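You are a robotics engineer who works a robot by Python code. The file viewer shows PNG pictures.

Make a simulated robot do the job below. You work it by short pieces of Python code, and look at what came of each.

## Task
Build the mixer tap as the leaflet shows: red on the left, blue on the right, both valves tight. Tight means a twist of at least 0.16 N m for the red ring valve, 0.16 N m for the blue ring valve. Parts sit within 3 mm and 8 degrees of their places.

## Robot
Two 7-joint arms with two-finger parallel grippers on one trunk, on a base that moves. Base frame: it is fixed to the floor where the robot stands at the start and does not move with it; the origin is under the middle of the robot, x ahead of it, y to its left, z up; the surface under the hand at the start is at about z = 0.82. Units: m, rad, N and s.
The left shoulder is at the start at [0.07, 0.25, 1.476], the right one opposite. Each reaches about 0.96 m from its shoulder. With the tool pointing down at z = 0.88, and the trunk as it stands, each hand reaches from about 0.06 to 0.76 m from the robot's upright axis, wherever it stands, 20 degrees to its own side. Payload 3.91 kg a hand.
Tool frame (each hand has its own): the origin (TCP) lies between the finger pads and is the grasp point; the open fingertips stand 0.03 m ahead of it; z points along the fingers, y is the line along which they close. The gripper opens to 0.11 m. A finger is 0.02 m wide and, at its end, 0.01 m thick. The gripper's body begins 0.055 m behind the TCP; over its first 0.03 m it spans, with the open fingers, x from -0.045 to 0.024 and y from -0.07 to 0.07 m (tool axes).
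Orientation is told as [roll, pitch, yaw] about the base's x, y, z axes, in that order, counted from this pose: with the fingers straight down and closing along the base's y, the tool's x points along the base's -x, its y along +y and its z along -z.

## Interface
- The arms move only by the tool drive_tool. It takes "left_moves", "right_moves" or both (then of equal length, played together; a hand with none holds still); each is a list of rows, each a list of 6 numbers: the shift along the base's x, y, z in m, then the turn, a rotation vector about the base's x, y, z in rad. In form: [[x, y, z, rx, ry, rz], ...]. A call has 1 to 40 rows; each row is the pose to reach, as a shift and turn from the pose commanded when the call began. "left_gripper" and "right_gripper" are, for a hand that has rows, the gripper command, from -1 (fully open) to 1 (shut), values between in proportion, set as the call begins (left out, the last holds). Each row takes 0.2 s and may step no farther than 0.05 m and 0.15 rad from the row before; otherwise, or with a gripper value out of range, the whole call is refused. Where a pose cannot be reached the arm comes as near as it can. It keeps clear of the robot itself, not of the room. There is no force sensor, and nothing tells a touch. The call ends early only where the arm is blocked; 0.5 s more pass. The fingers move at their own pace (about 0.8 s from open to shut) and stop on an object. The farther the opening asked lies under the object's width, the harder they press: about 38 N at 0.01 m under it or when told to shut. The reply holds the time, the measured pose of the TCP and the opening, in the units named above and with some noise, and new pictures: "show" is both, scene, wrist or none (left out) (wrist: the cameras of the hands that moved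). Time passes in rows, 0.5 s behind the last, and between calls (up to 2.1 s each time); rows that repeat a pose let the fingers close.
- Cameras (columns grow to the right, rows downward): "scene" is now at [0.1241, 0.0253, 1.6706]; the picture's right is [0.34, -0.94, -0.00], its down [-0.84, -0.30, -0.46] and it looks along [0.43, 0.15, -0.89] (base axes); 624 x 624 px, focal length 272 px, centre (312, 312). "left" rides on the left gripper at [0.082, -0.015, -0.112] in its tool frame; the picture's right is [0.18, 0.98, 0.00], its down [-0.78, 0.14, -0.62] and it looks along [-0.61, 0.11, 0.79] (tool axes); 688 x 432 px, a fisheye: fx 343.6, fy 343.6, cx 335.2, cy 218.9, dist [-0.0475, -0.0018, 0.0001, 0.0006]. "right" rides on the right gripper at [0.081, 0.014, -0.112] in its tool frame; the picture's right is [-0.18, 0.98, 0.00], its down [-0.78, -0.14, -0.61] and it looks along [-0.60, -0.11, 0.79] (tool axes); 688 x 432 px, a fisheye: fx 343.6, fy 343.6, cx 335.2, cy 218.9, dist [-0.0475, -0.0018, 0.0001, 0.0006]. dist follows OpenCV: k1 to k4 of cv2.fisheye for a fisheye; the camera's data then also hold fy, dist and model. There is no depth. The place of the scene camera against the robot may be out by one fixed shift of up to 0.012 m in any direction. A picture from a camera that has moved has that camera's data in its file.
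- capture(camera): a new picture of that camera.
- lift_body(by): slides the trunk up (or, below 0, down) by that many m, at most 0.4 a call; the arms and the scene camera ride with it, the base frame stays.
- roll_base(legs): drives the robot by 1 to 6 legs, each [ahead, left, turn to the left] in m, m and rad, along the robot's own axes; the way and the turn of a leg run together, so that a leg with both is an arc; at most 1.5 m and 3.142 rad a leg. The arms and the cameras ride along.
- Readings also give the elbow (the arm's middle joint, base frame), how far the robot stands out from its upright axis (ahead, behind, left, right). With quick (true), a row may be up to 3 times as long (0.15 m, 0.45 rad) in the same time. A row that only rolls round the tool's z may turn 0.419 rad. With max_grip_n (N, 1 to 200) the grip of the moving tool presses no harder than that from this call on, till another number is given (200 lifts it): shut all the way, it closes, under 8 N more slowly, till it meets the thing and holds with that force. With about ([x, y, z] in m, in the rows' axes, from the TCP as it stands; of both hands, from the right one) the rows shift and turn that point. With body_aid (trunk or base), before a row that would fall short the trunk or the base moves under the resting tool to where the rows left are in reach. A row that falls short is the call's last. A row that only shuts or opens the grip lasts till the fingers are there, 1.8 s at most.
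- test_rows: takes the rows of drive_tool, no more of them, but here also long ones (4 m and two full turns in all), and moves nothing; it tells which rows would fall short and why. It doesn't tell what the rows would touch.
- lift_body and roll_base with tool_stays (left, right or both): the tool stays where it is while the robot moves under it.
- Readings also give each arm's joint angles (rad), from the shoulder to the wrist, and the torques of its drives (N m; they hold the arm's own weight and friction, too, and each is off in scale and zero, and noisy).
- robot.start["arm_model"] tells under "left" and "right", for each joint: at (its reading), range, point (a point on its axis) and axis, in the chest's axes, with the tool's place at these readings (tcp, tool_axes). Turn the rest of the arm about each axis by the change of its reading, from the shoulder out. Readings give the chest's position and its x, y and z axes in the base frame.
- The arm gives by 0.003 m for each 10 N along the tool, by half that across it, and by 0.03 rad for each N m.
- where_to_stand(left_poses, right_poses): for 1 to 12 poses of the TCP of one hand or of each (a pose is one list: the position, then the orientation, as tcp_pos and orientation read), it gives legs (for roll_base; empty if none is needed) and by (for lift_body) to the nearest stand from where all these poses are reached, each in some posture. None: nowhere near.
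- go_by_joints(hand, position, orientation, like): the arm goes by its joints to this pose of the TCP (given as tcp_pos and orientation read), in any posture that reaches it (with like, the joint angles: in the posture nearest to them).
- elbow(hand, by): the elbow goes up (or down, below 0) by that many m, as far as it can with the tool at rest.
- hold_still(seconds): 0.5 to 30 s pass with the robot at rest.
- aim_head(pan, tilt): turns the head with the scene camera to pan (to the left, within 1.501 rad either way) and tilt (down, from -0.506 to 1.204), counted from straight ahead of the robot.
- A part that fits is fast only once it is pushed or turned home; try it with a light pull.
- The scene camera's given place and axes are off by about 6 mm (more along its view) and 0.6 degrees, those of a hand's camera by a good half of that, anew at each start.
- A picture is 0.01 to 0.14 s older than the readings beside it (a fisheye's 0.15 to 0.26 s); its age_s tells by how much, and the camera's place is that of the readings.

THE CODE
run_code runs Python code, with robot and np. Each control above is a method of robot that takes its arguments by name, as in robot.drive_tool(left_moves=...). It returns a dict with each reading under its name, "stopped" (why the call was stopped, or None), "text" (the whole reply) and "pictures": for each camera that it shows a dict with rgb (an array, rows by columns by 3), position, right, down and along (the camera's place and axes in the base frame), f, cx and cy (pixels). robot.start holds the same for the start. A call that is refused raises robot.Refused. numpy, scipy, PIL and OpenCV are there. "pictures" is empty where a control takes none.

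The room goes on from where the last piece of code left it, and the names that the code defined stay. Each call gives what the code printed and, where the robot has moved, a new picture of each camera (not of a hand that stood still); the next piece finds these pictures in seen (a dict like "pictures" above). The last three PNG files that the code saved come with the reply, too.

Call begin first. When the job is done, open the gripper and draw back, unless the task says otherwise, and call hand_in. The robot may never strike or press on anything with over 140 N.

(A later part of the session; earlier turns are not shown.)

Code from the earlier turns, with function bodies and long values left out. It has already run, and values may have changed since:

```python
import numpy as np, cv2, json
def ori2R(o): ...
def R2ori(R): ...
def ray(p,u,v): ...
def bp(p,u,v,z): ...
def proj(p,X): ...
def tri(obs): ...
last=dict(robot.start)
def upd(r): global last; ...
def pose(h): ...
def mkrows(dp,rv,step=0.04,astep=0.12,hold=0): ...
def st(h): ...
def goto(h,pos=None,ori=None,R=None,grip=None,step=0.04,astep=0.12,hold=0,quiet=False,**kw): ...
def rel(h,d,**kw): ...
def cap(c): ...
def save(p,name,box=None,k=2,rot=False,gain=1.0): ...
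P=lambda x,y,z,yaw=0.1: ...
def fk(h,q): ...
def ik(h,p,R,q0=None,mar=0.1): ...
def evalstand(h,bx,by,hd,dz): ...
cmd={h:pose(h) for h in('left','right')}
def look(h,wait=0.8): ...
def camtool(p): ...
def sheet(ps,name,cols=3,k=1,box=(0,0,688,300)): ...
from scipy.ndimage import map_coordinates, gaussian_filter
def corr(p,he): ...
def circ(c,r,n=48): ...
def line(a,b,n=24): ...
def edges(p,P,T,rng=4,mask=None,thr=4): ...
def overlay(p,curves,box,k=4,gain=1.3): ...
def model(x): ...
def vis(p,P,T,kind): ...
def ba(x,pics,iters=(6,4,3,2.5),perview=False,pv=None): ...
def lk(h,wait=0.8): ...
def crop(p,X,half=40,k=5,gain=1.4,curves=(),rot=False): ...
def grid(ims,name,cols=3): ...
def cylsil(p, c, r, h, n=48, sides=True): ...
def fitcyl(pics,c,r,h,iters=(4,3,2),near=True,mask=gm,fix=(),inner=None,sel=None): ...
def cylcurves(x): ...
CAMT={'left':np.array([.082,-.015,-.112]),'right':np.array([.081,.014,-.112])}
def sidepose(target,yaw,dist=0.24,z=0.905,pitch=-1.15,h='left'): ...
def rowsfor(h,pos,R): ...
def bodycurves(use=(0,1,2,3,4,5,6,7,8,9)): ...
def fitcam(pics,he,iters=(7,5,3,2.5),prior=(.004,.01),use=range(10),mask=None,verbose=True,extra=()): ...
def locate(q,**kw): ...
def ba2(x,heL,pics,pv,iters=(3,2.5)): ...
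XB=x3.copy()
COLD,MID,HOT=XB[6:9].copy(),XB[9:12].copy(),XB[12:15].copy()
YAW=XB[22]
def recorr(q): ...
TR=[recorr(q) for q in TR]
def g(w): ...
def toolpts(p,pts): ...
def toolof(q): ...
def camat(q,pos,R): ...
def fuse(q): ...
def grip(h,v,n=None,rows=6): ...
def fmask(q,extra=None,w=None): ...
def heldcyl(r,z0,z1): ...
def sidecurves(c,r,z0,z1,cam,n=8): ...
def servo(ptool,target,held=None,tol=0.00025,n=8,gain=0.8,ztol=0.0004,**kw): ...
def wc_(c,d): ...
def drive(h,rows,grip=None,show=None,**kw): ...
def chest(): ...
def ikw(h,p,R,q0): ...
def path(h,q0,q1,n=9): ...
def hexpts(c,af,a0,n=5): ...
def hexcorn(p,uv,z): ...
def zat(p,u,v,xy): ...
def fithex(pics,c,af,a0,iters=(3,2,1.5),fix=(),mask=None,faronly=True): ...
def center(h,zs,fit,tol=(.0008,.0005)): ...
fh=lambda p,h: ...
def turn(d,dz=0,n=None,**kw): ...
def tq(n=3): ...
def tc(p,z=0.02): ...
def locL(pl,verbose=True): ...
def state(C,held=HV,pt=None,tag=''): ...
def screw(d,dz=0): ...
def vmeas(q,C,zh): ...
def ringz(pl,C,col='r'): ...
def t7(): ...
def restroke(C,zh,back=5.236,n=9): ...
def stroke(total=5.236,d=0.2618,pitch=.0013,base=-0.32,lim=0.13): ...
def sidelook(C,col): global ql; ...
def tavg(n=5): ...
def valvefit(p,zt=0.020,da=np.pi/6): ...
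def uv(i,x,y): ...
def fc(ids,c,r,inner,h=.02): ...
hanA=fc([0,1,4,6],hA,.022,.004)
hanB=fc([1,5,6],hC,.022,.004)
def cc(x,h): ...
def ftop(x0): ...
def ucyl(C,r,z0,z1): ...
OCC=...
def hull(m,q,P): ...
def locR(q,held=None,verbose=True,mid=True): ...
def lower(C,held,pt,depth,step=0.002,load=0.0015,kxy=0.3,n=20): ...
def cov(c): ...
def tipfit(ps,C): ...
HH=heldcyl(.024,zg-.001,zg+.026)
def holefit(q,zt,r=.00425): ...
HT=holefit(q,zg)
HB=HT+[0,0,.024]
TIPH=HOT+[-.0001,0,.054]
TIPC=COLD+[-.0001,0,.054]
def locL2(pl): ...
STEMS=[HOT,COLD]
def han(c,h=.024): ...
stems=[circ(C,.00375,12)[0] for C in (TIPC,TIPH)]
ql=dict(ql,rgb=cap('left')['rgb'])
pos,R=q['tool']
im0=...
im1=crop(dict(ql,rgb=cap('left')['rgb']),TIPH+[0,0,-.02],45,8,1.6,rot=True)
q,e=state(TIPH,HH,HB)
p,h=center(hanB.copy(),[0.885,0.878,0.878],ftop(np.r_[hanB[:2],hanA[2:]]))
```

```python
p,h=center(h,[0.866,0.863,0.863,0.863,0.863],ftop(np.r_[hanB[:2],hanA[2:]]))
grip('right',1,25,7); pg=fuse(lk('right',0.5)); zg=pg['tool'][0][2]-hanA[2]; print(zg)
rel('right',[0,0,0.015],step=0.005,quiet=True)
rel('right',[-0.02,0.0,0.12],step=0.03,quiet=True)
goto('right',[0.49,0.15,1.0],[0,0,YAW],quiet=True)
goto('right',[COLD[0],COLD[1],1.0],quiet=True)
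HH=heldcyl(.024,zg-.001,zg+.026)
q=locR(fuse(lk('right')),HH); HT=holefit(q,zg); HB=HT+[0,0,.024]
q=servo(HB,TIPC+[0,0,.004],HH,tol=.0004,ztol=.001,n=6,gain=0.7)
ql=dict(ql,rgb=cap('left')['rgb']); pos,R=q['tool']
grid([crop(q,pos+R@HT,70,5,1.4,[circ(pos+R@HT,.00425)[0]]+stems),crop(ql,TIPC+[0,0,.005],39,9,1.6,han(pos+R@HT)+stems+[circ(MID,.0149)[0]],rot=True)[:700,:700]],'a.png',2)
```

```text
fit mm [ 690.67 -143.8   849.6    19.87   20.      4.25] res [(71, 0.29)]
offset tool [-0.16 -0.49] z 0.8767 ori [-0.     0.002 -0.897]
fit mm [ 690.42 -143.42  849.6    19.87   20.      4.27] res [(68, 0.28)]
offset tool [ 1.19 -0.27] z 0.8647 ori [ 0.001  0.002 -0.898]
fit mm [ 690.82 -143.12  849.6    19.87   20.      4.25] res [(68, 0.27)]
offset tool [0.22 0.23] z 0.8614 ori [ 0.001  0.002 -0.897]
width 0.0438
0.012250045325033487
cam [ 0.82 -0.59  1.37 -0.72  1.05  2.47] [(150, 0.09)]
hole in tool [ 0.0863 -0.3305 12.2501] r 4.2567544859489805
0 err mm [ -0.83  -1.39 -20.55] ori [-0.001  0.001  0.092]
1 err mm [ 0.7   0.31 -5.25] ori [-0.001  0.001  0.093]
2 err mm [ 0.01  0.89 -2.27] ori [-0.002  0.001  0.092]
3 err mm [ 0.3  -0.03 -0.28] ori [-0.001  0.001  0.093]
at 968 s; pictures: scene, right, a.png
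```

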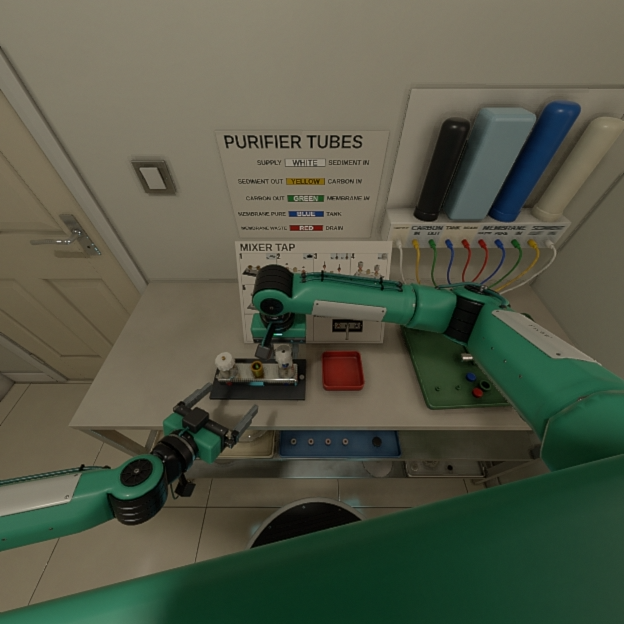

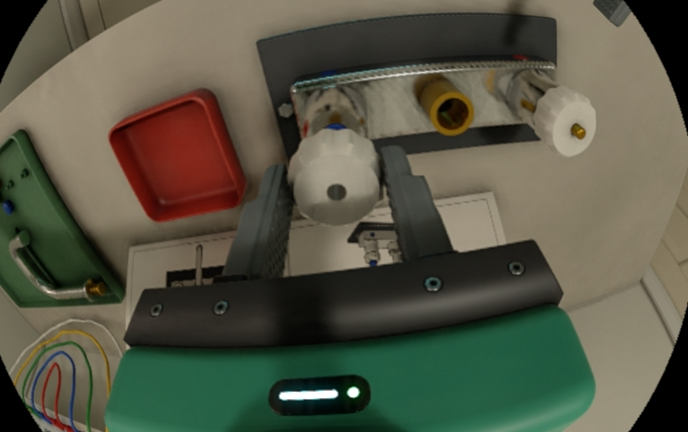

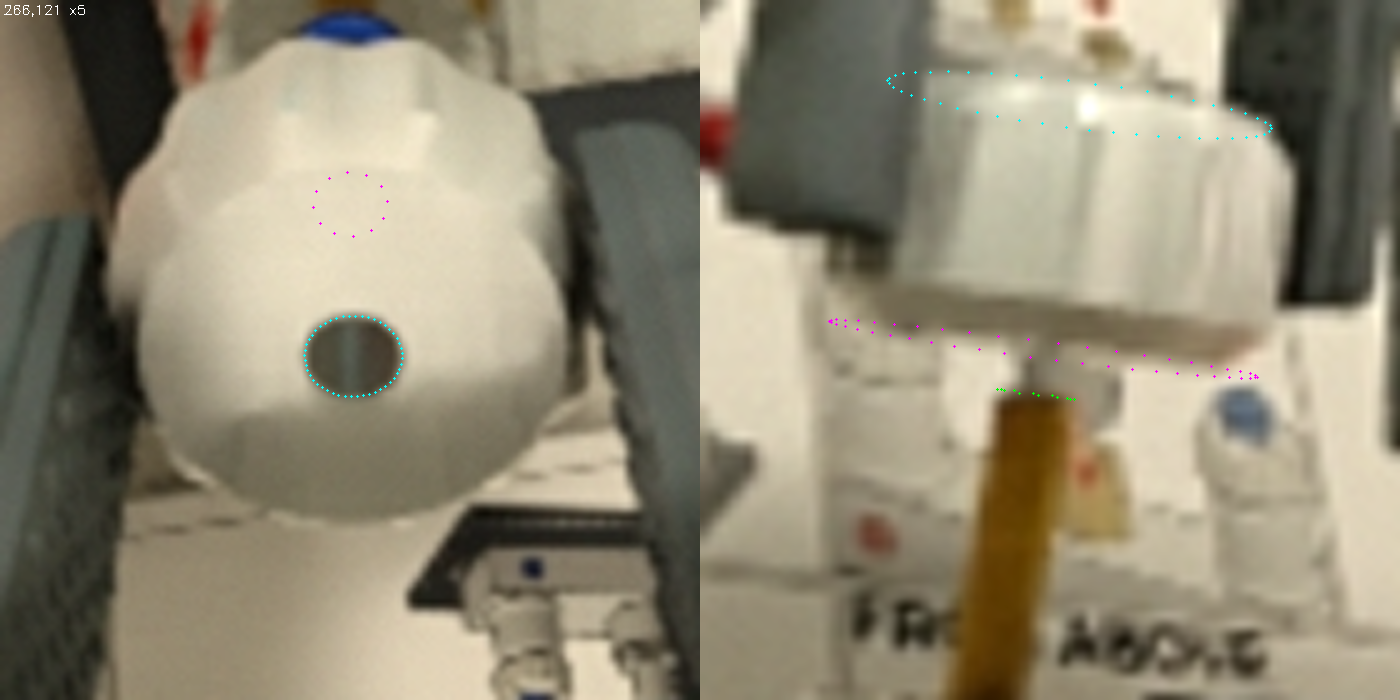

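```python
q=servo(HB,TIPC+[0,0,.001],HH,tol=.0003,ztol=.0007,n=5,gain=0.6)
q,e=lower(TIPC,HH,HB,-0.036,step=0.002,load=0.0025,n=20)
ql=dict(ql,rgb=cap('left')['rgb']); pos,R=q['tool']
grid([crop(q,pos+R@HT,70,5,1.4),crop(ql,TIPC+[0,0,-.02],50,7,1.6,stems,rot=True)],'a.png',2)
```

```text
0 err mm [ 0.46 -0.04 -3.27] ori [-0.001  0.001  0.092]
1 err mm [-0.29 -0.22 -1.36] ori [-0.001  0.002  0.092]
2 err mm [-0.11 -0.28 -0.39] ori [-0.002  0.001  0.093]
3 err mm [-0.08 -0.34 -0.45] ori [-0.002  0.001  0.093]
4 err mm [-0.12 -0.32 -0.43] ori [-0.002  0.001  0.093]
 rel mm [0.12 0.3  1.41] cmd-meas [-0.2 -1.4  2.2] q7 1.573 t1 18.36 t6 0.16 t7 -0.35 -0.26 w 0.0438
 rel mm [-0.24 -0.68 -0.51] cmd-meas [ 0.1 -0.5  2.1] q7 1.573 t1 18.43 t6 0.1 t7 -0.37 -0.22 w 0.0438
 rel mm [-0.51 -0.58 -2.48] cmd-meas [ 0.5 -0.4  2.1] q7 1.571 t1 18.1 t6 0.05 t7 -0.32 -0.29 w 0.0438
 rel mm [ 0.09 -0.33 -4.39] cmd-meas [-0.  -0.4  2. ] q7 1.569 t1 18.28 t6 0.09 t7 -0.23 -0.3 w 0.0438
 rel mm [-0.21 -0.29 -6.28] cmd-meas [ 0.3 -0.4  1.9] q7 1.569 t1 18.22 t6 0.13 t7 -0.33 -0.25 w 0.0438
 rel mm [ 0.14 -0.12 -8.14] cmd-meas [-0.1 -0.5  1.7] q7 1.564 t1 19.38 t6 0.14 t7 -0.4 -0.32 w 0.0438
 rel mm [  0.06  -0.01 -10.61] cmd-meas [ 0.  -0.5  2.2] q7 1.564 t1 18.36 t6 -0.03 t7 -0.24 -0.28 w 0.0438
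 rel mm [  0.13   0.01 -12.52] cmd-meas [-0.2 -0.6  2.1] q7 1.56 t1 18.61 t6 0.2 t7 -0.39 -0.31 w 0.0438
 rel mm [  0.09   0.   -14.2 ] cmd-meas [-0.2 -0.6  1.8] q7 1.559 t1 18.48 t6 0.2 t7 -0.44 -0.33 w 0.0438
 rel mm [  0.05  -0.01 -16.58] cmd-meas [-0.1 -0.6  2.2] q7 1.557 t1 19.01 t6 0.14 t7 -0.32 -0.36 w 0.0438
 rel mm [  0.07  -0.03 -17.68] cmd-meas [-0.2 -0.5  1.3] q7 1.557 t1 19.26 t6 0.13 t7 -0.35 -0.29 w 0.0438
 rel mm [  0.07   0.02 -20.27] cmd-meas [-0.2 -0.6  1.9] q7 1.555 t1 18.59 t6 0.19 t7 -0.33 -0.27 w 0.0438
 rel mm [ -0.01   0.08 -22.41] cmd-meas [-0.  -0.6  2. ] q7 1.557 t1 19.24 t6 0.18 t7 -0.21 -0.33 w 0.0438
 rel mm [ -0.32   0.07 -24.26] cmd-meas [ 0.3 -0.7  1.9] q7 1.555 t1 18.22 t6 0.05 t7 -0.38 -0.31 w 0.0438
 rel mm [ -0.17   0.06 -25.95] cmd-meas [ 0.2 -0.7  1.5] q7 1.553 t1 18.24 t6 0.09 t7 -0.34 -0.33 w 0.0438
 rel mm [  0.04  -0.19 -27.24] cmd-meas [-0.  -0.4  0.8] q7 1.55 t1 18.71 t6 0.02 t7 -0.36 -0.4 w 0.0438
 rel mm [  0.01  -0.16 -30.24] cmd-meas [ 0.1 -0.4  1.8] q7 1.55 t1 18.33 t6 0.1 t7 -0.3 -0.27 w 0.0438
 rel mm [  0.06  -0.02 -31.75] cmd-meas [-0.1 -0.5  1.3] q7 1.546 t1 18.81 t6 0.2 t7 -0.36 -0.44 w 0.0438
 rel mm [  0.12   0.05 -31.98] cmd-meas [-0.1 -0.5 -0.4] q7 1.545 t1 16.75 t6 0.36 t7 -0.33 -0.28 w 0.0438
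at 997 s; pictures: scene, right, a.png
```

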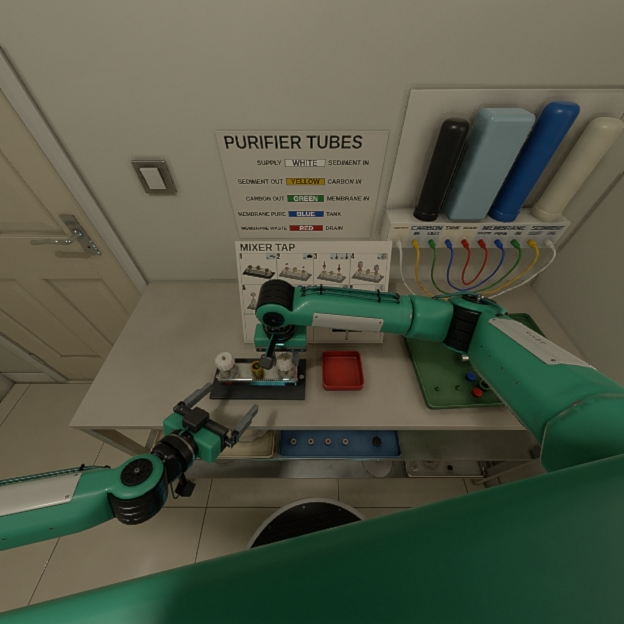

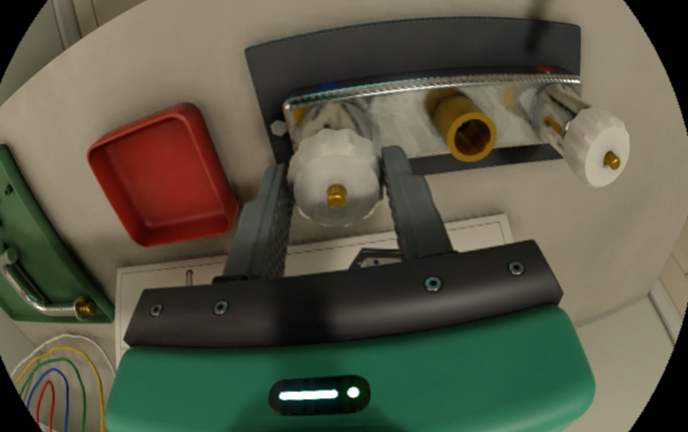

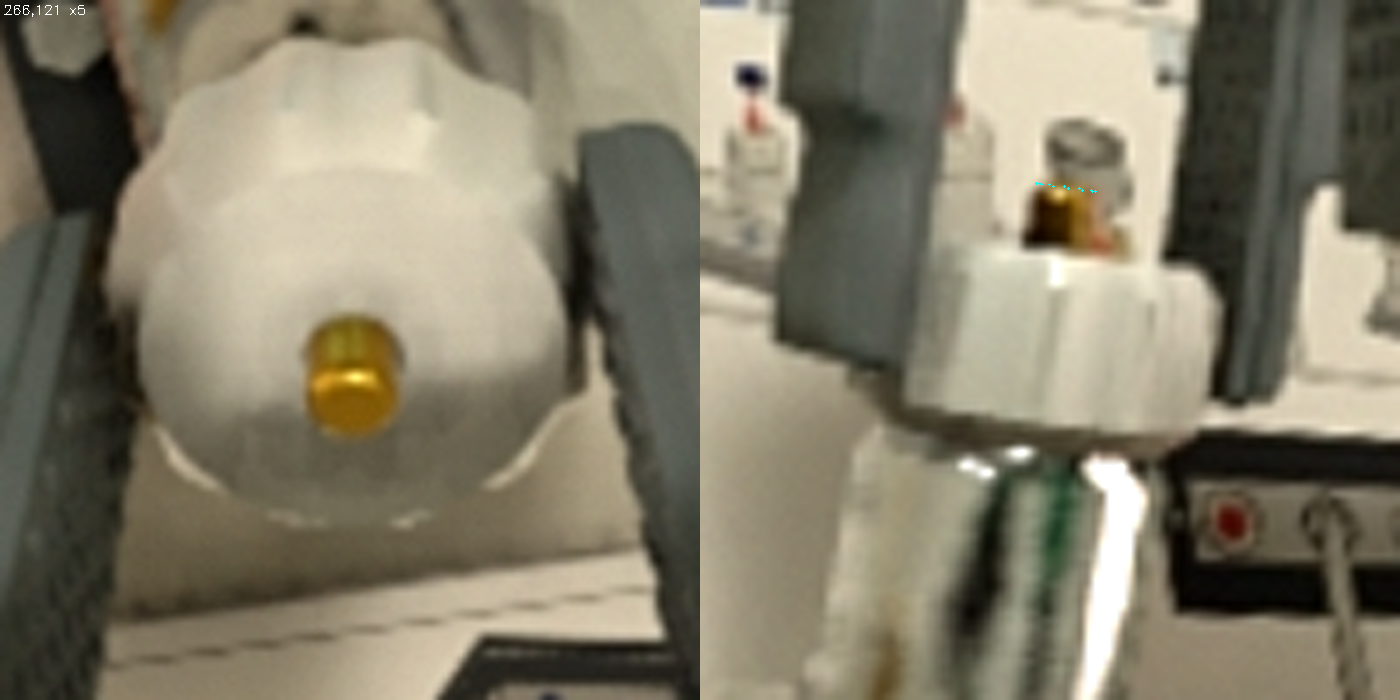

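```python
rel('right',[0,0,0.0015],quiet=True); grip('right',g(0.060),rows=3)
rel('right',[0,0,0.06],step=0.02,quiet=True)
OCC['cold'].append(ucyl(COLD,.0235,.905,.931))
r_,e=tri([(TR[0],325/1.4,164/1.4),(TR[1],1362/1.4-688,44/1.4),(TR[3],1378/1.4-688,662/1.4-300)]);print(r_,e)
b_,e=tri([(TR[0],352/1.4,243/1.4),(TR[1],1283/1.4-688,112/1.4),(TR[3],1463/1.4-688,683/1.4-300)]);print(b_,e)
capR=fitcyl(TR,np.r_[r_[:2],.837],.011,.012); capB=fitcyl(TR,np.r_[b_[:2],.837],.011,.012)
grid([crop(p,w[:3]-[0,0,.005],30,5,2.0,cylcurves(w)) for w in (capR,capB) for p in TR],'a.png',5)
```

```text
width 0.0598
[ 0.4797 -0.0475  0.8341] [array([ 0.3, -0.7]), array([-1. ,  0.8]), array([-0.6,  0.3])]
[ 0.5245 -0.0429  0.8337] [array([ 0.3, -0.6]), array([-0.9,  0.8]), array([-0.7,  0.1])]
fit mm [480.03 -48.1  836.3   10.62  11.14   0.  ] res [(44, 0.82), (48, 0.55), (44, 1.01), (46, 0.33), (25, 0.29)]
fit mm [525.56 -43.76 836.79  10.27  12.07   0.  ] res [(46, 0.45), (31, 1.0), (41, 1.16), (45, 0.25), (48, 0.34)]
at 1000 s; pictures: scene, right, a.png
```

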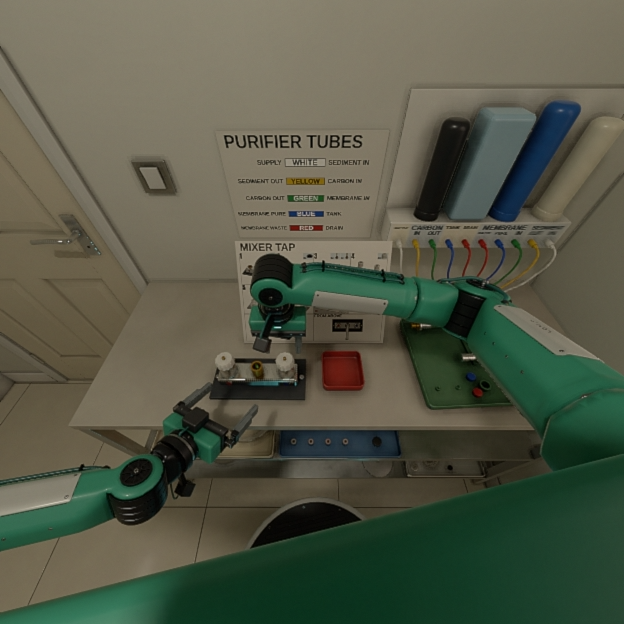

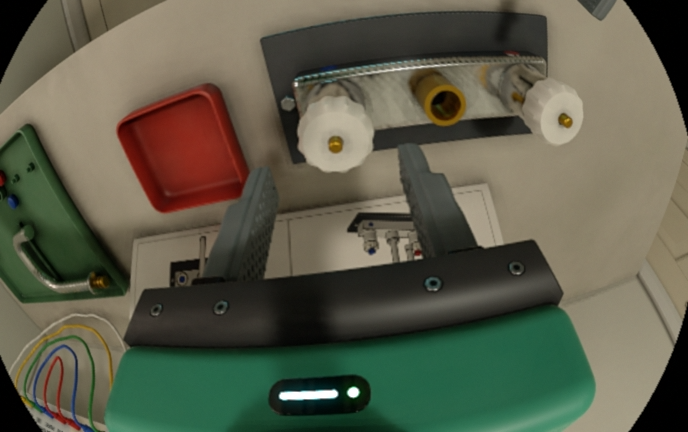

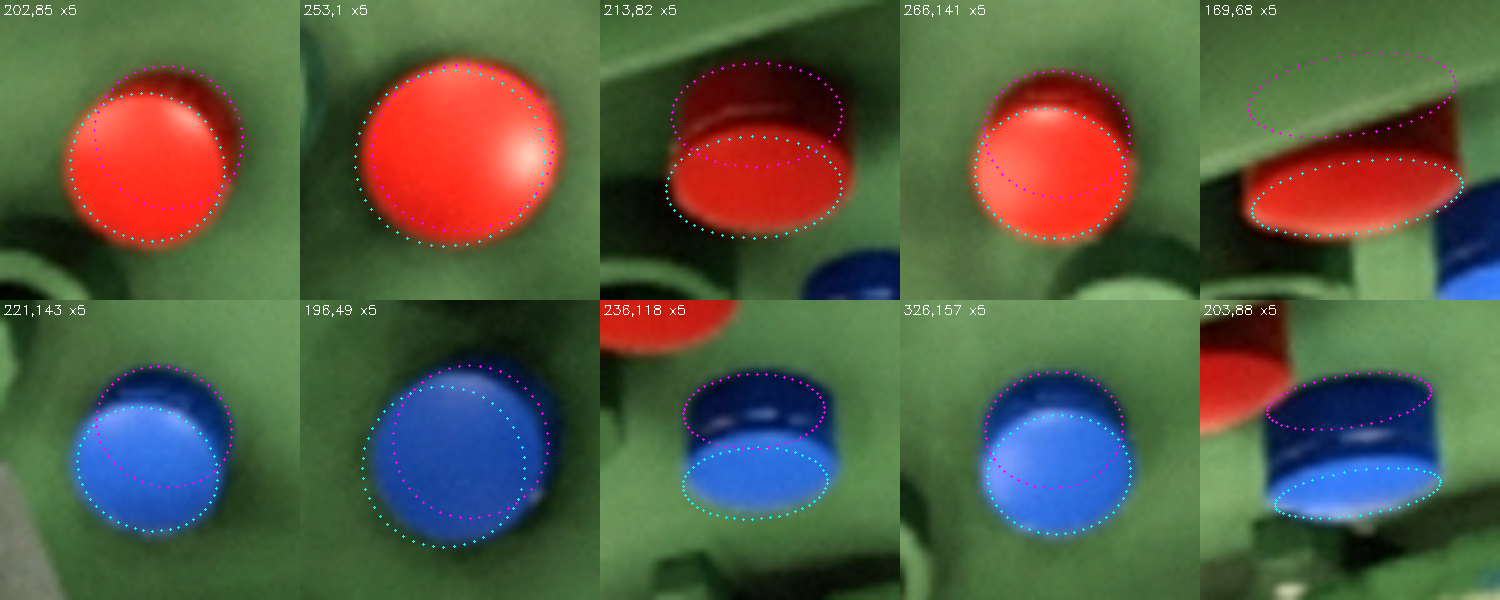

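```python
goto('right',[0.49,0.15,0.99],quiet=True,grip=g(0.07))
goto('right',[0.51,-0.05,0.93],quiet=True); k1=fuse(lk('right'))
goto('right',[0.49,-0.06,0.92],[0,0,-1.0],quiet=True); k2=fuse(lk('right'))
def ortho(p,c,z,half=0.07,n=700,gain=1.6):
    s_=np.linspace(half,-half,n); X_,Y_=np.meshgrid(c[0]+s_,c[1]+s_,indexing='ij')
    u=proj(p,np.stack([X_.ravel(),Y_.ravel(),np.full(X_.size,z)],1)).reshape(n,n,2).astype(np.float32)
    im=np.clip(cv2.remap(p['rgb'],u[...,0],u[...,1],cv2.INTER_CUBIC)*float(gain),0,255).astype(np.uint8)
    for v in np.arange(np.ceil((c[0]-half)*50)/50,c[0]+half,.02):
        i=int((c[0]+half-v)/2/half*(n-1)); cv2.line(im,(0,i),(n,i),(255,255,0),1); cv2.putText(im,f'x{v:.2f}',(2,i-2),0,.45,(255,255,255),1)
    for v in np.arange(np.ceil((c[1]-half)*50)/50,c[1]+half,.02):
        i=int((c[1]+half-v)/2/half*(n-1)); cv2.line(im,(i,0),(i,n),(255,255,0),1); cv2.putText(im,f'y{v:.2f}',(i+2,12),0,.45,(255,255,255),1)
    return im
grid([ortho(k,(0.50,-0.05),0.836) for k in (k1,k2)],'a.png',2)
```

```text
at 1008 s; pictures: scene, right, a.png
```

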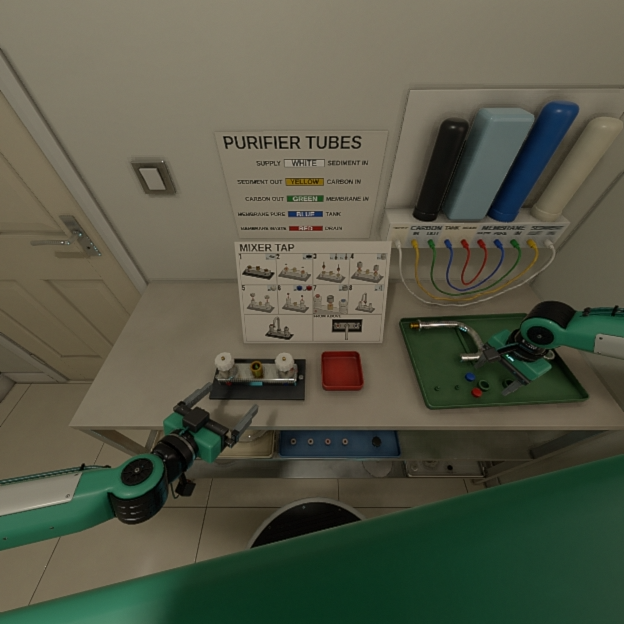

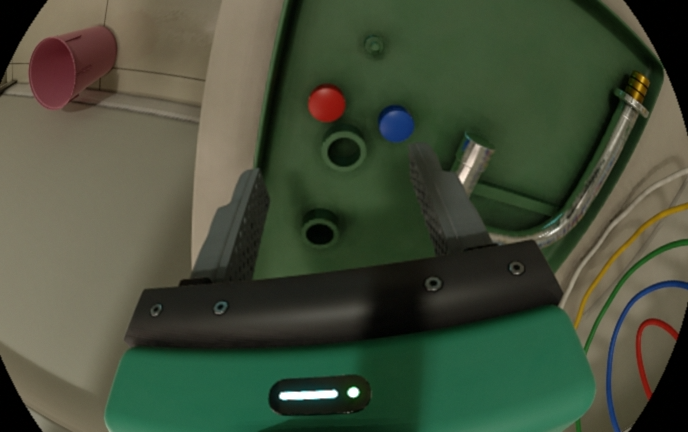

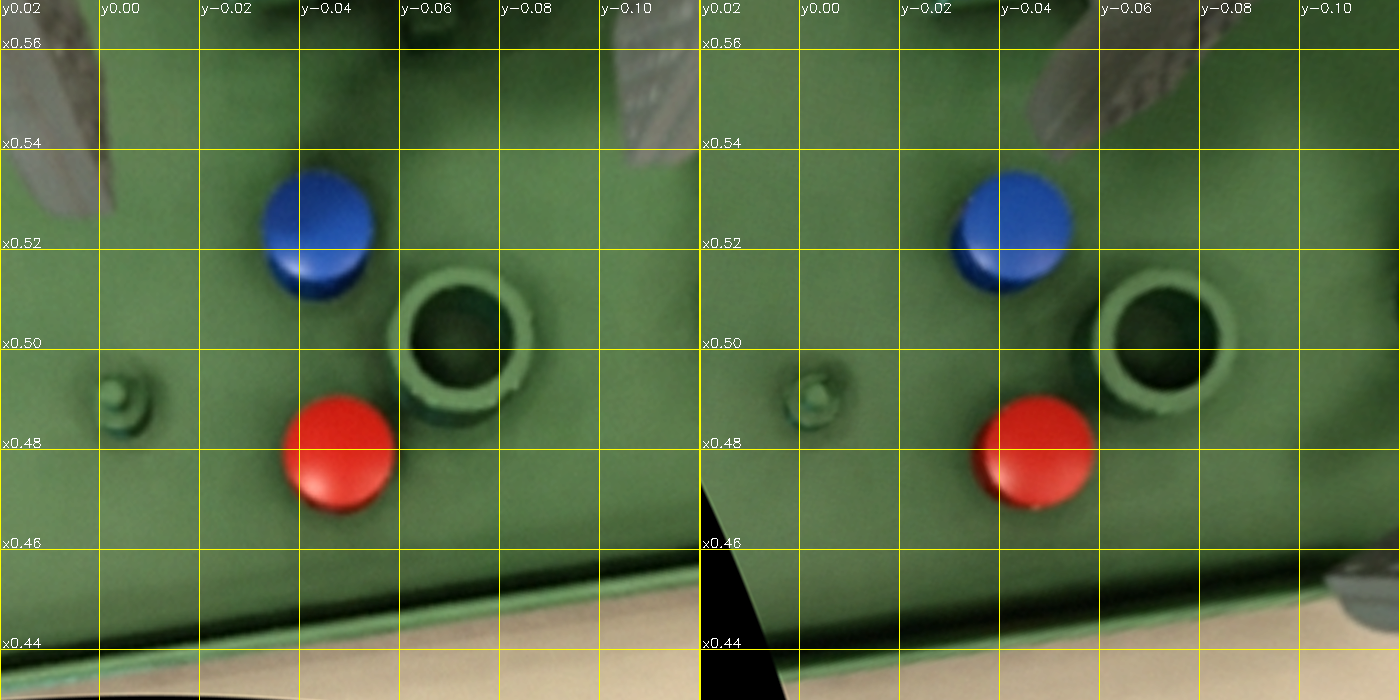

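```python
def colmask(p,col):
    im=p['rgb'].astype(float); r,g_,b=im[...,0],im[...,1],im[...,2]
    return (r-g_)/(r+g_+8) if col=='r' else (b-g_)/(b+g_+8)
def capfit(p,c,col,r=.011,h=.0105,zfix=True):
    # c: centre of top edge; silhouette fit on a colour-ratio image
    m=colmask(p,col); q=dict(p); q['sm']=np.repeat(gaussian_filter(np.clip(m,-.15,.35)*300,0.7)[...,None],3,2)
    return fitcyl([q],c,r,h,fix=(2,4) if zfix else (4,),mask=fmask(p),iters=(4,2.5,2))
ZC=0.835
goto('right',[.4797,-.0478,0.90],[0,0,-0.5],quiet=True,grip=g(0.031))
goto('right',[.4797,-.0478,0.875],step=0.01,quiet=True)
p,h=center(np.array([.4797,-.0478,ZC]),[0.868,0.8575,0.8575,0.8575,0.8575],lambda p,h: capfit(p,np.r_[h[:2],ZC],'r'))
im0=crop(p,h[:3],50,7,1.6,cylcurves(h))
grip('right',1,25,7); pg=fuse(lk('right',0.5)); zg=pg['tool'][0][2]-ZC; print(zg)
grid([im0,crop(pg,h[:3],50,7,1.6)],'a.png',2)
```

```text
fit mm [480.28 -47.59 835.    11.46  10.5    0.  ] res [(48, 0.11)]
offset tool [0.31 0.92] z 0.8736 ori [ 0.     0.002 -0.504]
fit mm [480.49 -47.49 835.    11.42  10.5    0.  ] res [(48, 0.2)]
offset tool [-0.14 -0.28] z 0.8673 ori [ 0.     0.001 -0.504]
fit mm [480.15 -47.66 835.    11.51  10.5    0.  ] res [(48, 0.24)]
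offset tool [0.37 0.25] z 0.8559 ori [ 0.     0.002 -0.504]
width 0.0208
0.021406238222212326
at 1017 s; pictures: scene, right, a.png
```

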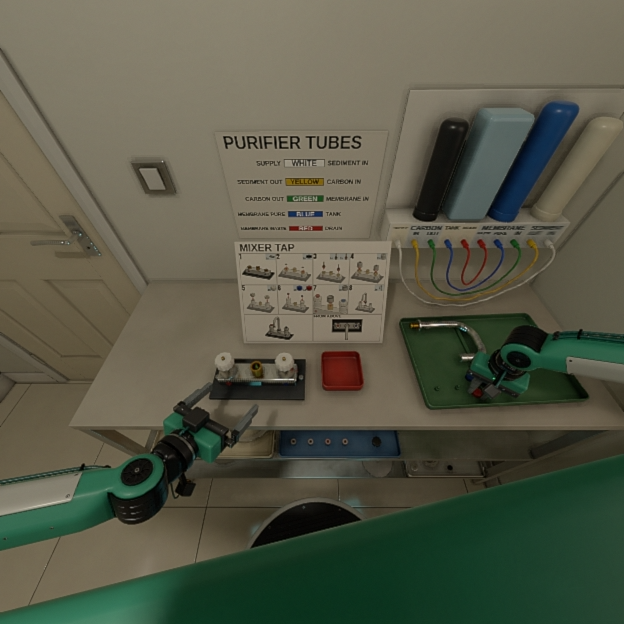

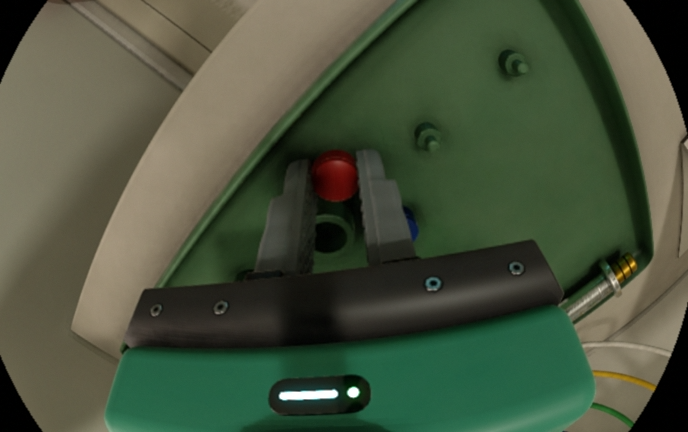

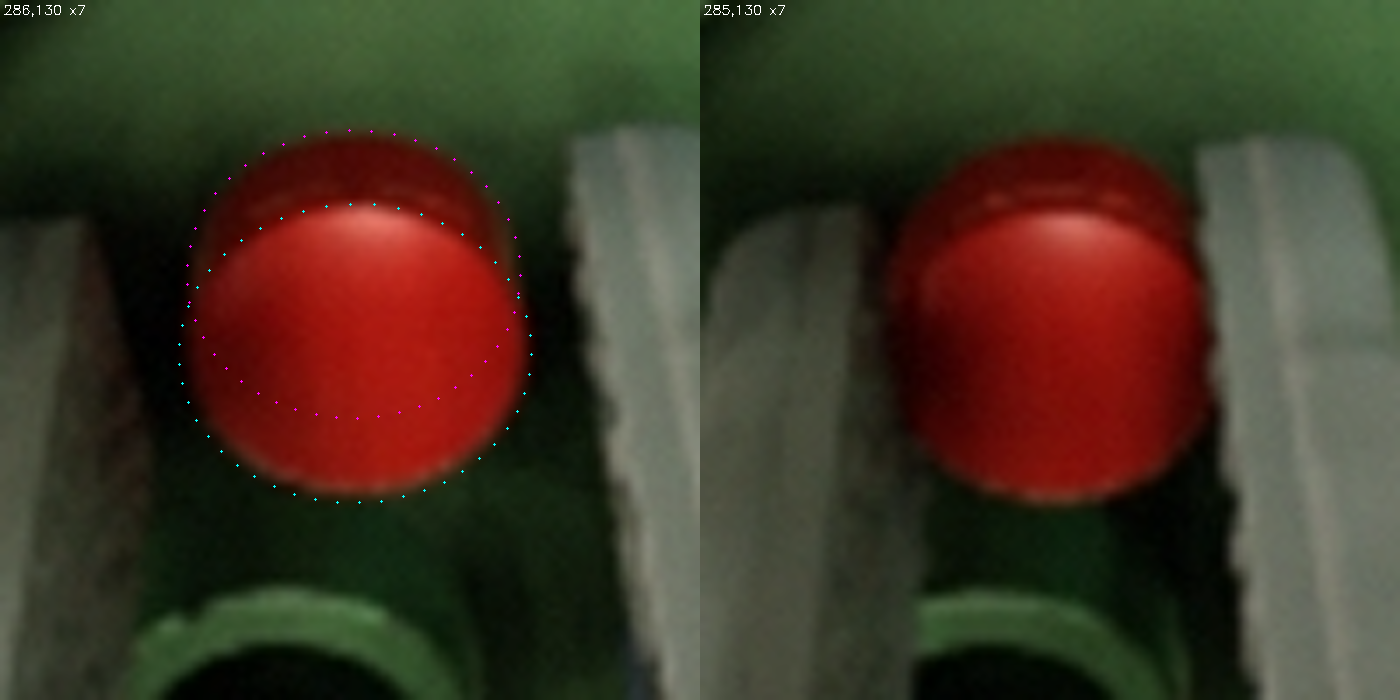

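```python
rel('right',[0,0,0.015],step=0.005,quiet=True)
rel('right',[0.0,0.0,0.13],step=0.03,quiet=True)
goto('right',[0.49,0.15,1.01],[0,0,YAW],quiet=True)
goto('right',[MID[0],MID[1],1.02],quiet=True)
pl=lk('left'); im0=crop(pl,cmd['right'][0]-[0,0,.027],25,10,2.2,rot=True)
goto('right',[HOT[0],HOT[1],0.995],quiet=True)
HP=heldcyl(.012,zg-.002,zg+.012)
q=locR(fuse(lk('right')),HP); pos,R=q['tool']
h=capfit(q,pos+R@[0,-.0004,zg],'r'); PT=R.T@(h[:3]-pos); print('cap in tool',PT*1000); PB=PT+[0,0,.0105]
q=servo(PB,TIPH+[0,0,.003],HP,tol=.0004,ztol=.001,n=6,gain=0.7)
ql=dict(ql,rgb=cap('left')['rgb']); pos,R=q['tool']; pc=np.r_[pos+R@PT,.011,.0105]
grid([im0,crop(q,pos+R@PT,50,5,1.4,cylcurves(pc)+stems),crop(ql,TIPH+[0,0,.005],25,10,1.6,cylcurves(pc)+stems,rot=True)],'a.png',3)
```

```text
cam [-0.39 -0.46  0.56 -0.71 -0.08 -1.36] [(149, 0.09)]
fit mm [456.25 603.28 971.57  11.15  10.5    0.  ] res [(27, 0.42)]
cap in tool [ 0.1162 -0.7241 21.4059]
0 err mm [  0.86   0.84 -20.85] ori [ 0.    -0.002  0.093]
1 err mm [-0.39  1.5  -6.91] ori [ 0.    -0.002  0.092]
2 err mm [-0.82 -0.44 -2.06] ori [-0.    -0.002  0.092]
3 err mm [-0.62 -0.64 -0.02] ori [-0.    -0.002  0.092]
4 err mm [-0.68 -0.59 -0.05] ori [-0.    -0.002  0.092]
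5 err mm [0.35 0.35 0.06] ori [-0.    -0.002  0.092]
at 1033 s; pictures: scene, right, a.png
```

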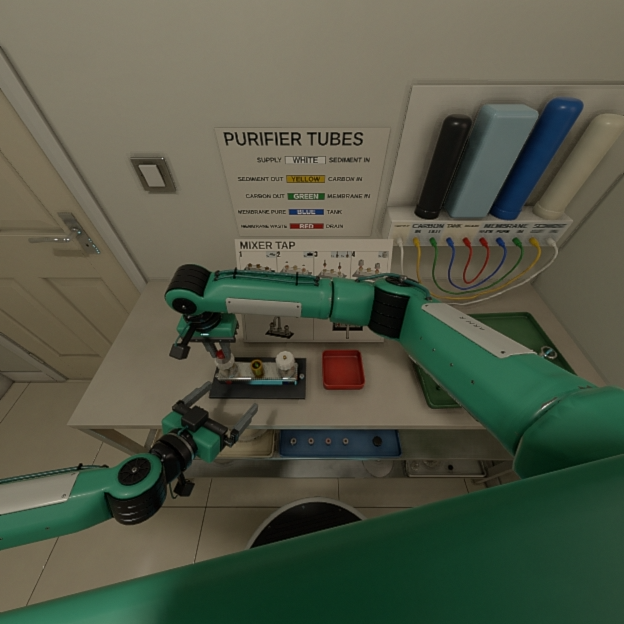

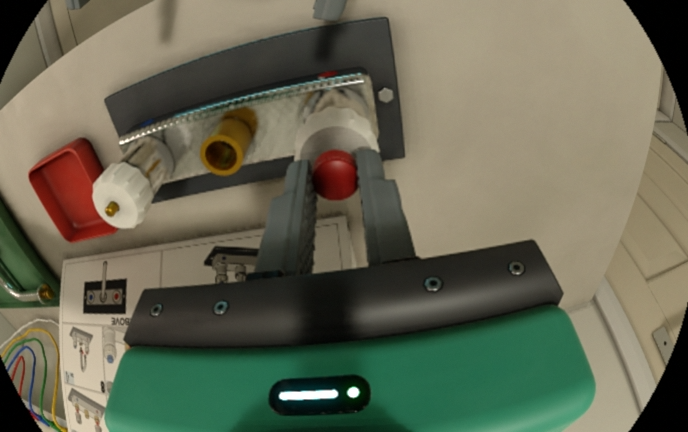

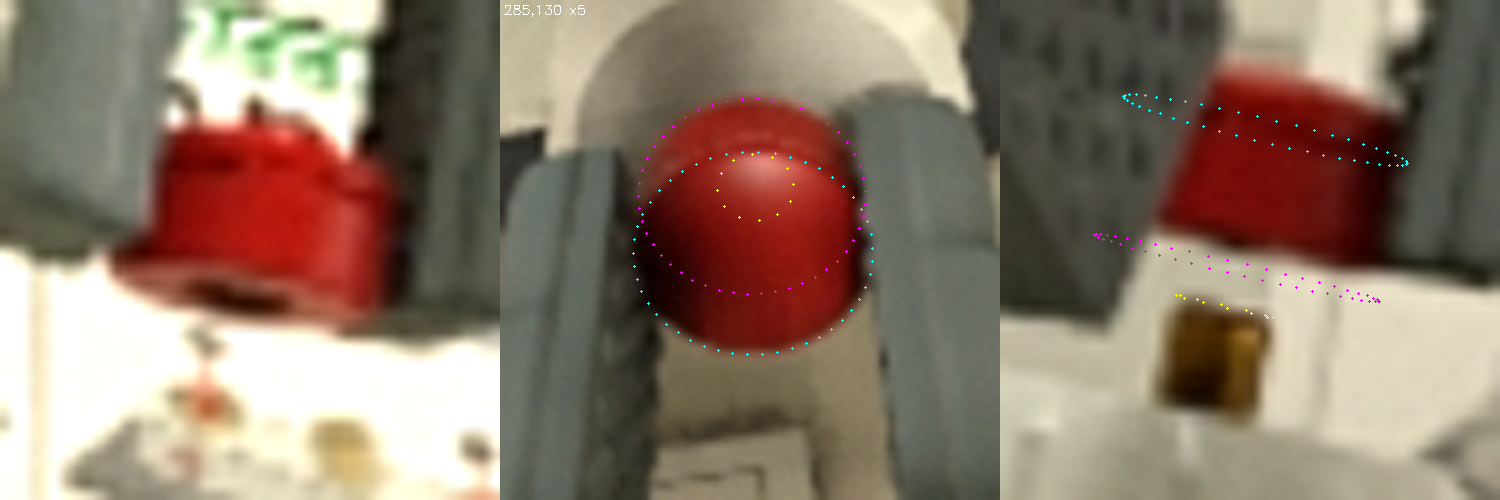

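```python
def leftyaw(y):
    Rn=ori2R([0,-1.15,y]); cpos=cmd['left'][0]+cmd['left'][1]@CAMT['left']; goto('left',cpos-Rn@CAMT['left'],R=Rn,quiet=True)
leftyaw(-0.2)
def locL3(pl):
    cam=pl['position']
    extra=sidecurves(MID,XB[17],MID[2]-.02,MID[2]-.001,cam,14)
    for C in STEMS: extra+=sidecurves(C,.00375,C[2]+.047,C[2]+.053,cam,8)
    for C in (HOT,COLD): extra+=sidecurves(C,.0222,C[2]+.029,C[2]+.041,cam,8)
    cv=model(XB); extra+=[(cv[i][0],cv[i][1],'o') for i in(2,)]
    he=fitcam([pl],np.zeros(6),iters=(3,2,2),prior=(.0004,.0015),use=(),extra=extra); return corr(pl,he)
ql=locL3(fuse(lk('left')))
zg2=zg-0.0022
q=locR(fuse(lk('right')),HP); pos,R=q['tool']
h=capfit(q,pos+R@[0.001,-.0004,zg2],'r'); PT=R.T@(h[:3]-pos); print('cap in tool',PT*1000); PB=PT+[0,0,.0105]
q=servo(PB,TIPH+[0,0,.002],HP,tol=.0003,ztol=.001,n=7,gain=0.6)
ql=dict(ql,rgb=cap('left')['rgb']); pos,R=q['tool']; pc=np.r_[pos+R@PT,.011,.0105]
grid([crop(q,pos+R@PT,50,7,1.4,cylcurves(pc)+stems+[circ(HOT+[0,0,.046],.019)[0]]),crop(ql,TIPH+[0,0,.002],35,10,1.6,cylcurves(pc)+stems,rot=True)],'a.png',2)
```

```text
cam [ 0.26 -0.53  0.14  0.8   1.56 -0.71] [(100, 0.39)]
cam [ 0.77 -1.18  0.35 -1.13  0.14 -1.25] [(146, 0.09)]
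fit mm [455.2  604.01 952.87  10.81  10.5    0.  ] res [(27, 0.1)]
cap in tool [ 1.5374 -0.5159 19.2051]
0 err mm [ 1.89  0.19 -3.2 ] ori [-0.    -0.002  0.092]
1 err mm [ 1.1  -0.09 -2.13] ori [-0.    -0.002  0.092]
2 err mm [ 0.37  0.44 -0.  ] ori [-0.    -0.002  0.092]
3 err mm [ 0.41  0.36 -0.04] ori [-0.    -0.002  0.092]
4 err mm [ 0.38  0.38 -0.04] ori [-0.    -0.002  0.092]
5 err mm [-0.43  0.11 -0.03] ori [ 0.    -0.002  0.092]
6 err mm [-0.42  0.13 -0.  ] ori [-0.    -0.002  0.092]
at 1043 s; pictures: scene, right, left, a.png
```

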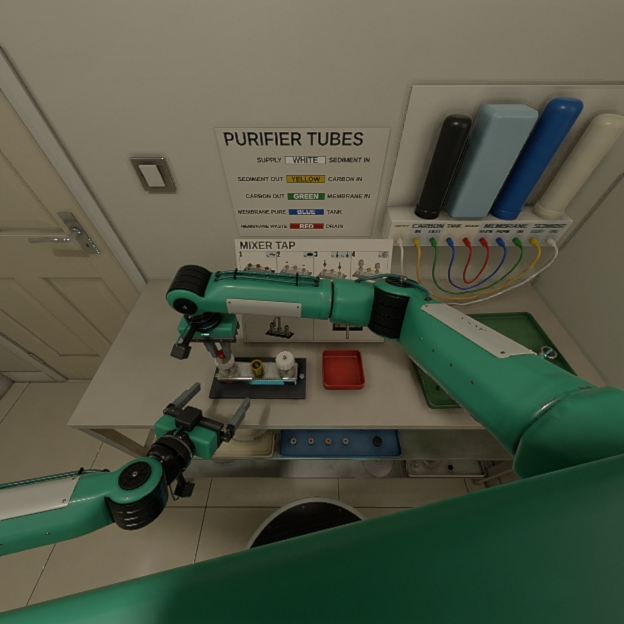

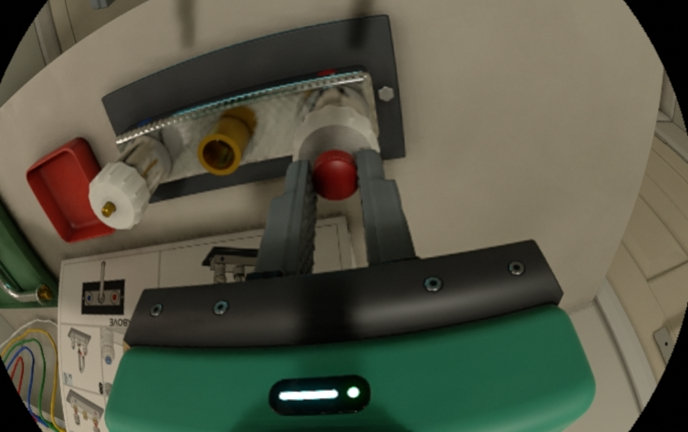

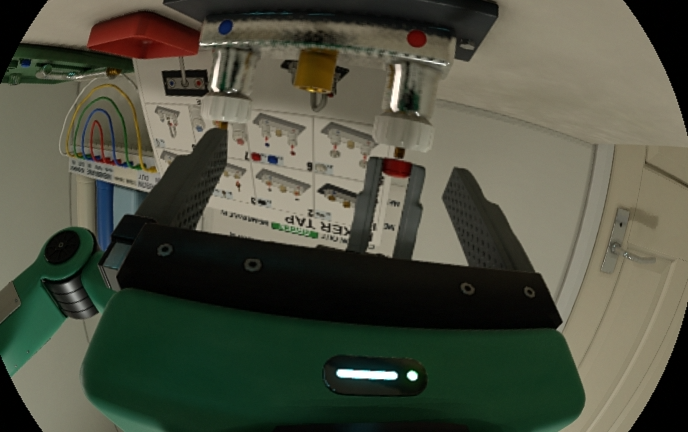

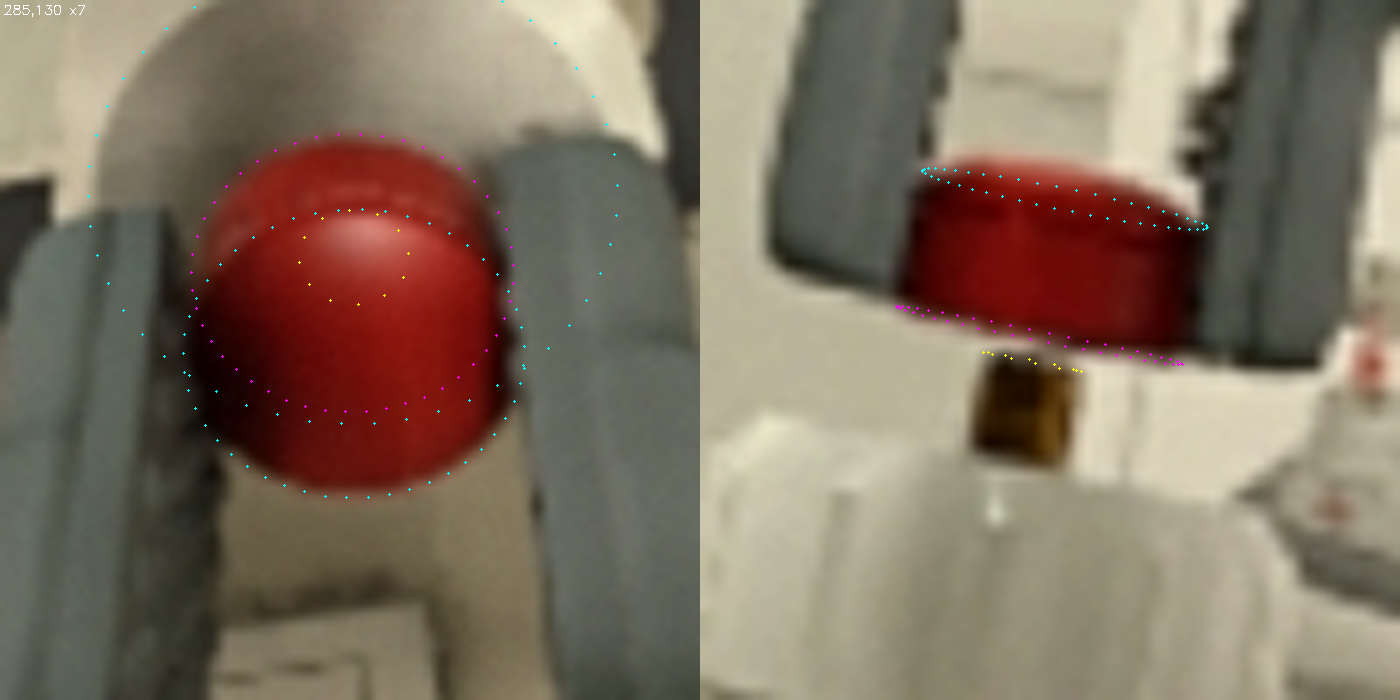

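```python
rel('right',[-.0002,.0003,0],quiet=True)
q,e=lower(TIPH,HP,PB,-0.009,step=0.0012,load=0.0018,n=12)
ql=dict(ql,rgb=cap('left')['rgb']); pos,R=q['tool']; pc=np.r_[pos+R@PT,.011,.0105]
grid([crop(q,pos+R@PT,50,7,1.4,cylcurves(pc)),crop(ql,TIPH+[0,0,.002],35,10,1.6,stems,rot=True)],'a.png',2)
```

```text
rel mm [0.08 1.1  2.94] cmd-meas [-0.5 -0.2  1. ] q7 1.571 t1 20.33 t6 0.11 t7 -0.18 -0.28 w 0.0208
 rel mm [0.05 0.22 1.85] cmd-meas [-0.5  0.4  0.9] q7 1.571 t1 21.01 t6 0.12 t7 -0.33 -0.3 w 0.0208
 rel mm [-0.27  0.61  0.41] cmd-meas [-0.2 -0.1  1.1] q7 1.571 t1 20.31 t6 0.05 t7 -0.28 -0.26 w 0.0208
 rel mm [-0.46  0.53 -0.38] cmd-meas [ 0.1 -0.2  0.7] q7 1.571 t1 20.27 t6 0.24 t7 -0.38 -0.33 w 0.0208
 rel mm [-0.41  0.29 -1.82] cmd-meas [ 0.1 -0.1  1. ] q7 1.574 t1 20.17 t6 0.28 t7 -0.4 -0.36 w 0.0208
 rel mm [-0.44 -0.54 -2.89] cmd-meas [0.3 0.7 0.8] q7 1.574 t1 20.6 t6 0.09 t7 -0.29 -0.42 w 0.0208
 rel mm [ 0.16 -0.19 -3.92] cmd-meas [-0.2  0.5  0.7] q7 1.573 t1 20.28 t6 0.11 t7 -0.26 -0.32 w 0.0208
 rel mm [-0.09 -0.08 -6.3 ] cmd-meas [0.  0.4 1.8] q7 1.571 t1 20.42 t6 0.13 t7 -0.37 -0.27 w 0.0208
 rel mm [ 0.29  0.18 -6.4 ] cmd-meas [-0.4  0.1  0.7] q7 1.566 t1 22.08 t6 0.29 t7 -0.28 -0.42 w 0.0208
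 rel mm [-0.02 -0.36 -7.39] cmd-meas [-0.1  0.6  0.5] q7 1.569 t1 19.22 t6 -0.11 t7 -0.34 -0.26 w 0.0208
 rel mm [-0.05 -0.35 -7.41] cmd-meas [-0.1  0.7 -0.6] q7 1.567 t1 17.44 t6 0.16 t7 -0.46 -0.32 w 0.0208
 rel mm [-0.01 -0.33 -7.44] cmd-meas [-0.1  0.8 -1.8] q7 1.567 t1 17.19 t6 0.25 t7 -0.34 -0.3 w 0.0208
at 1055 s; pictures: scene, right, a.png
```

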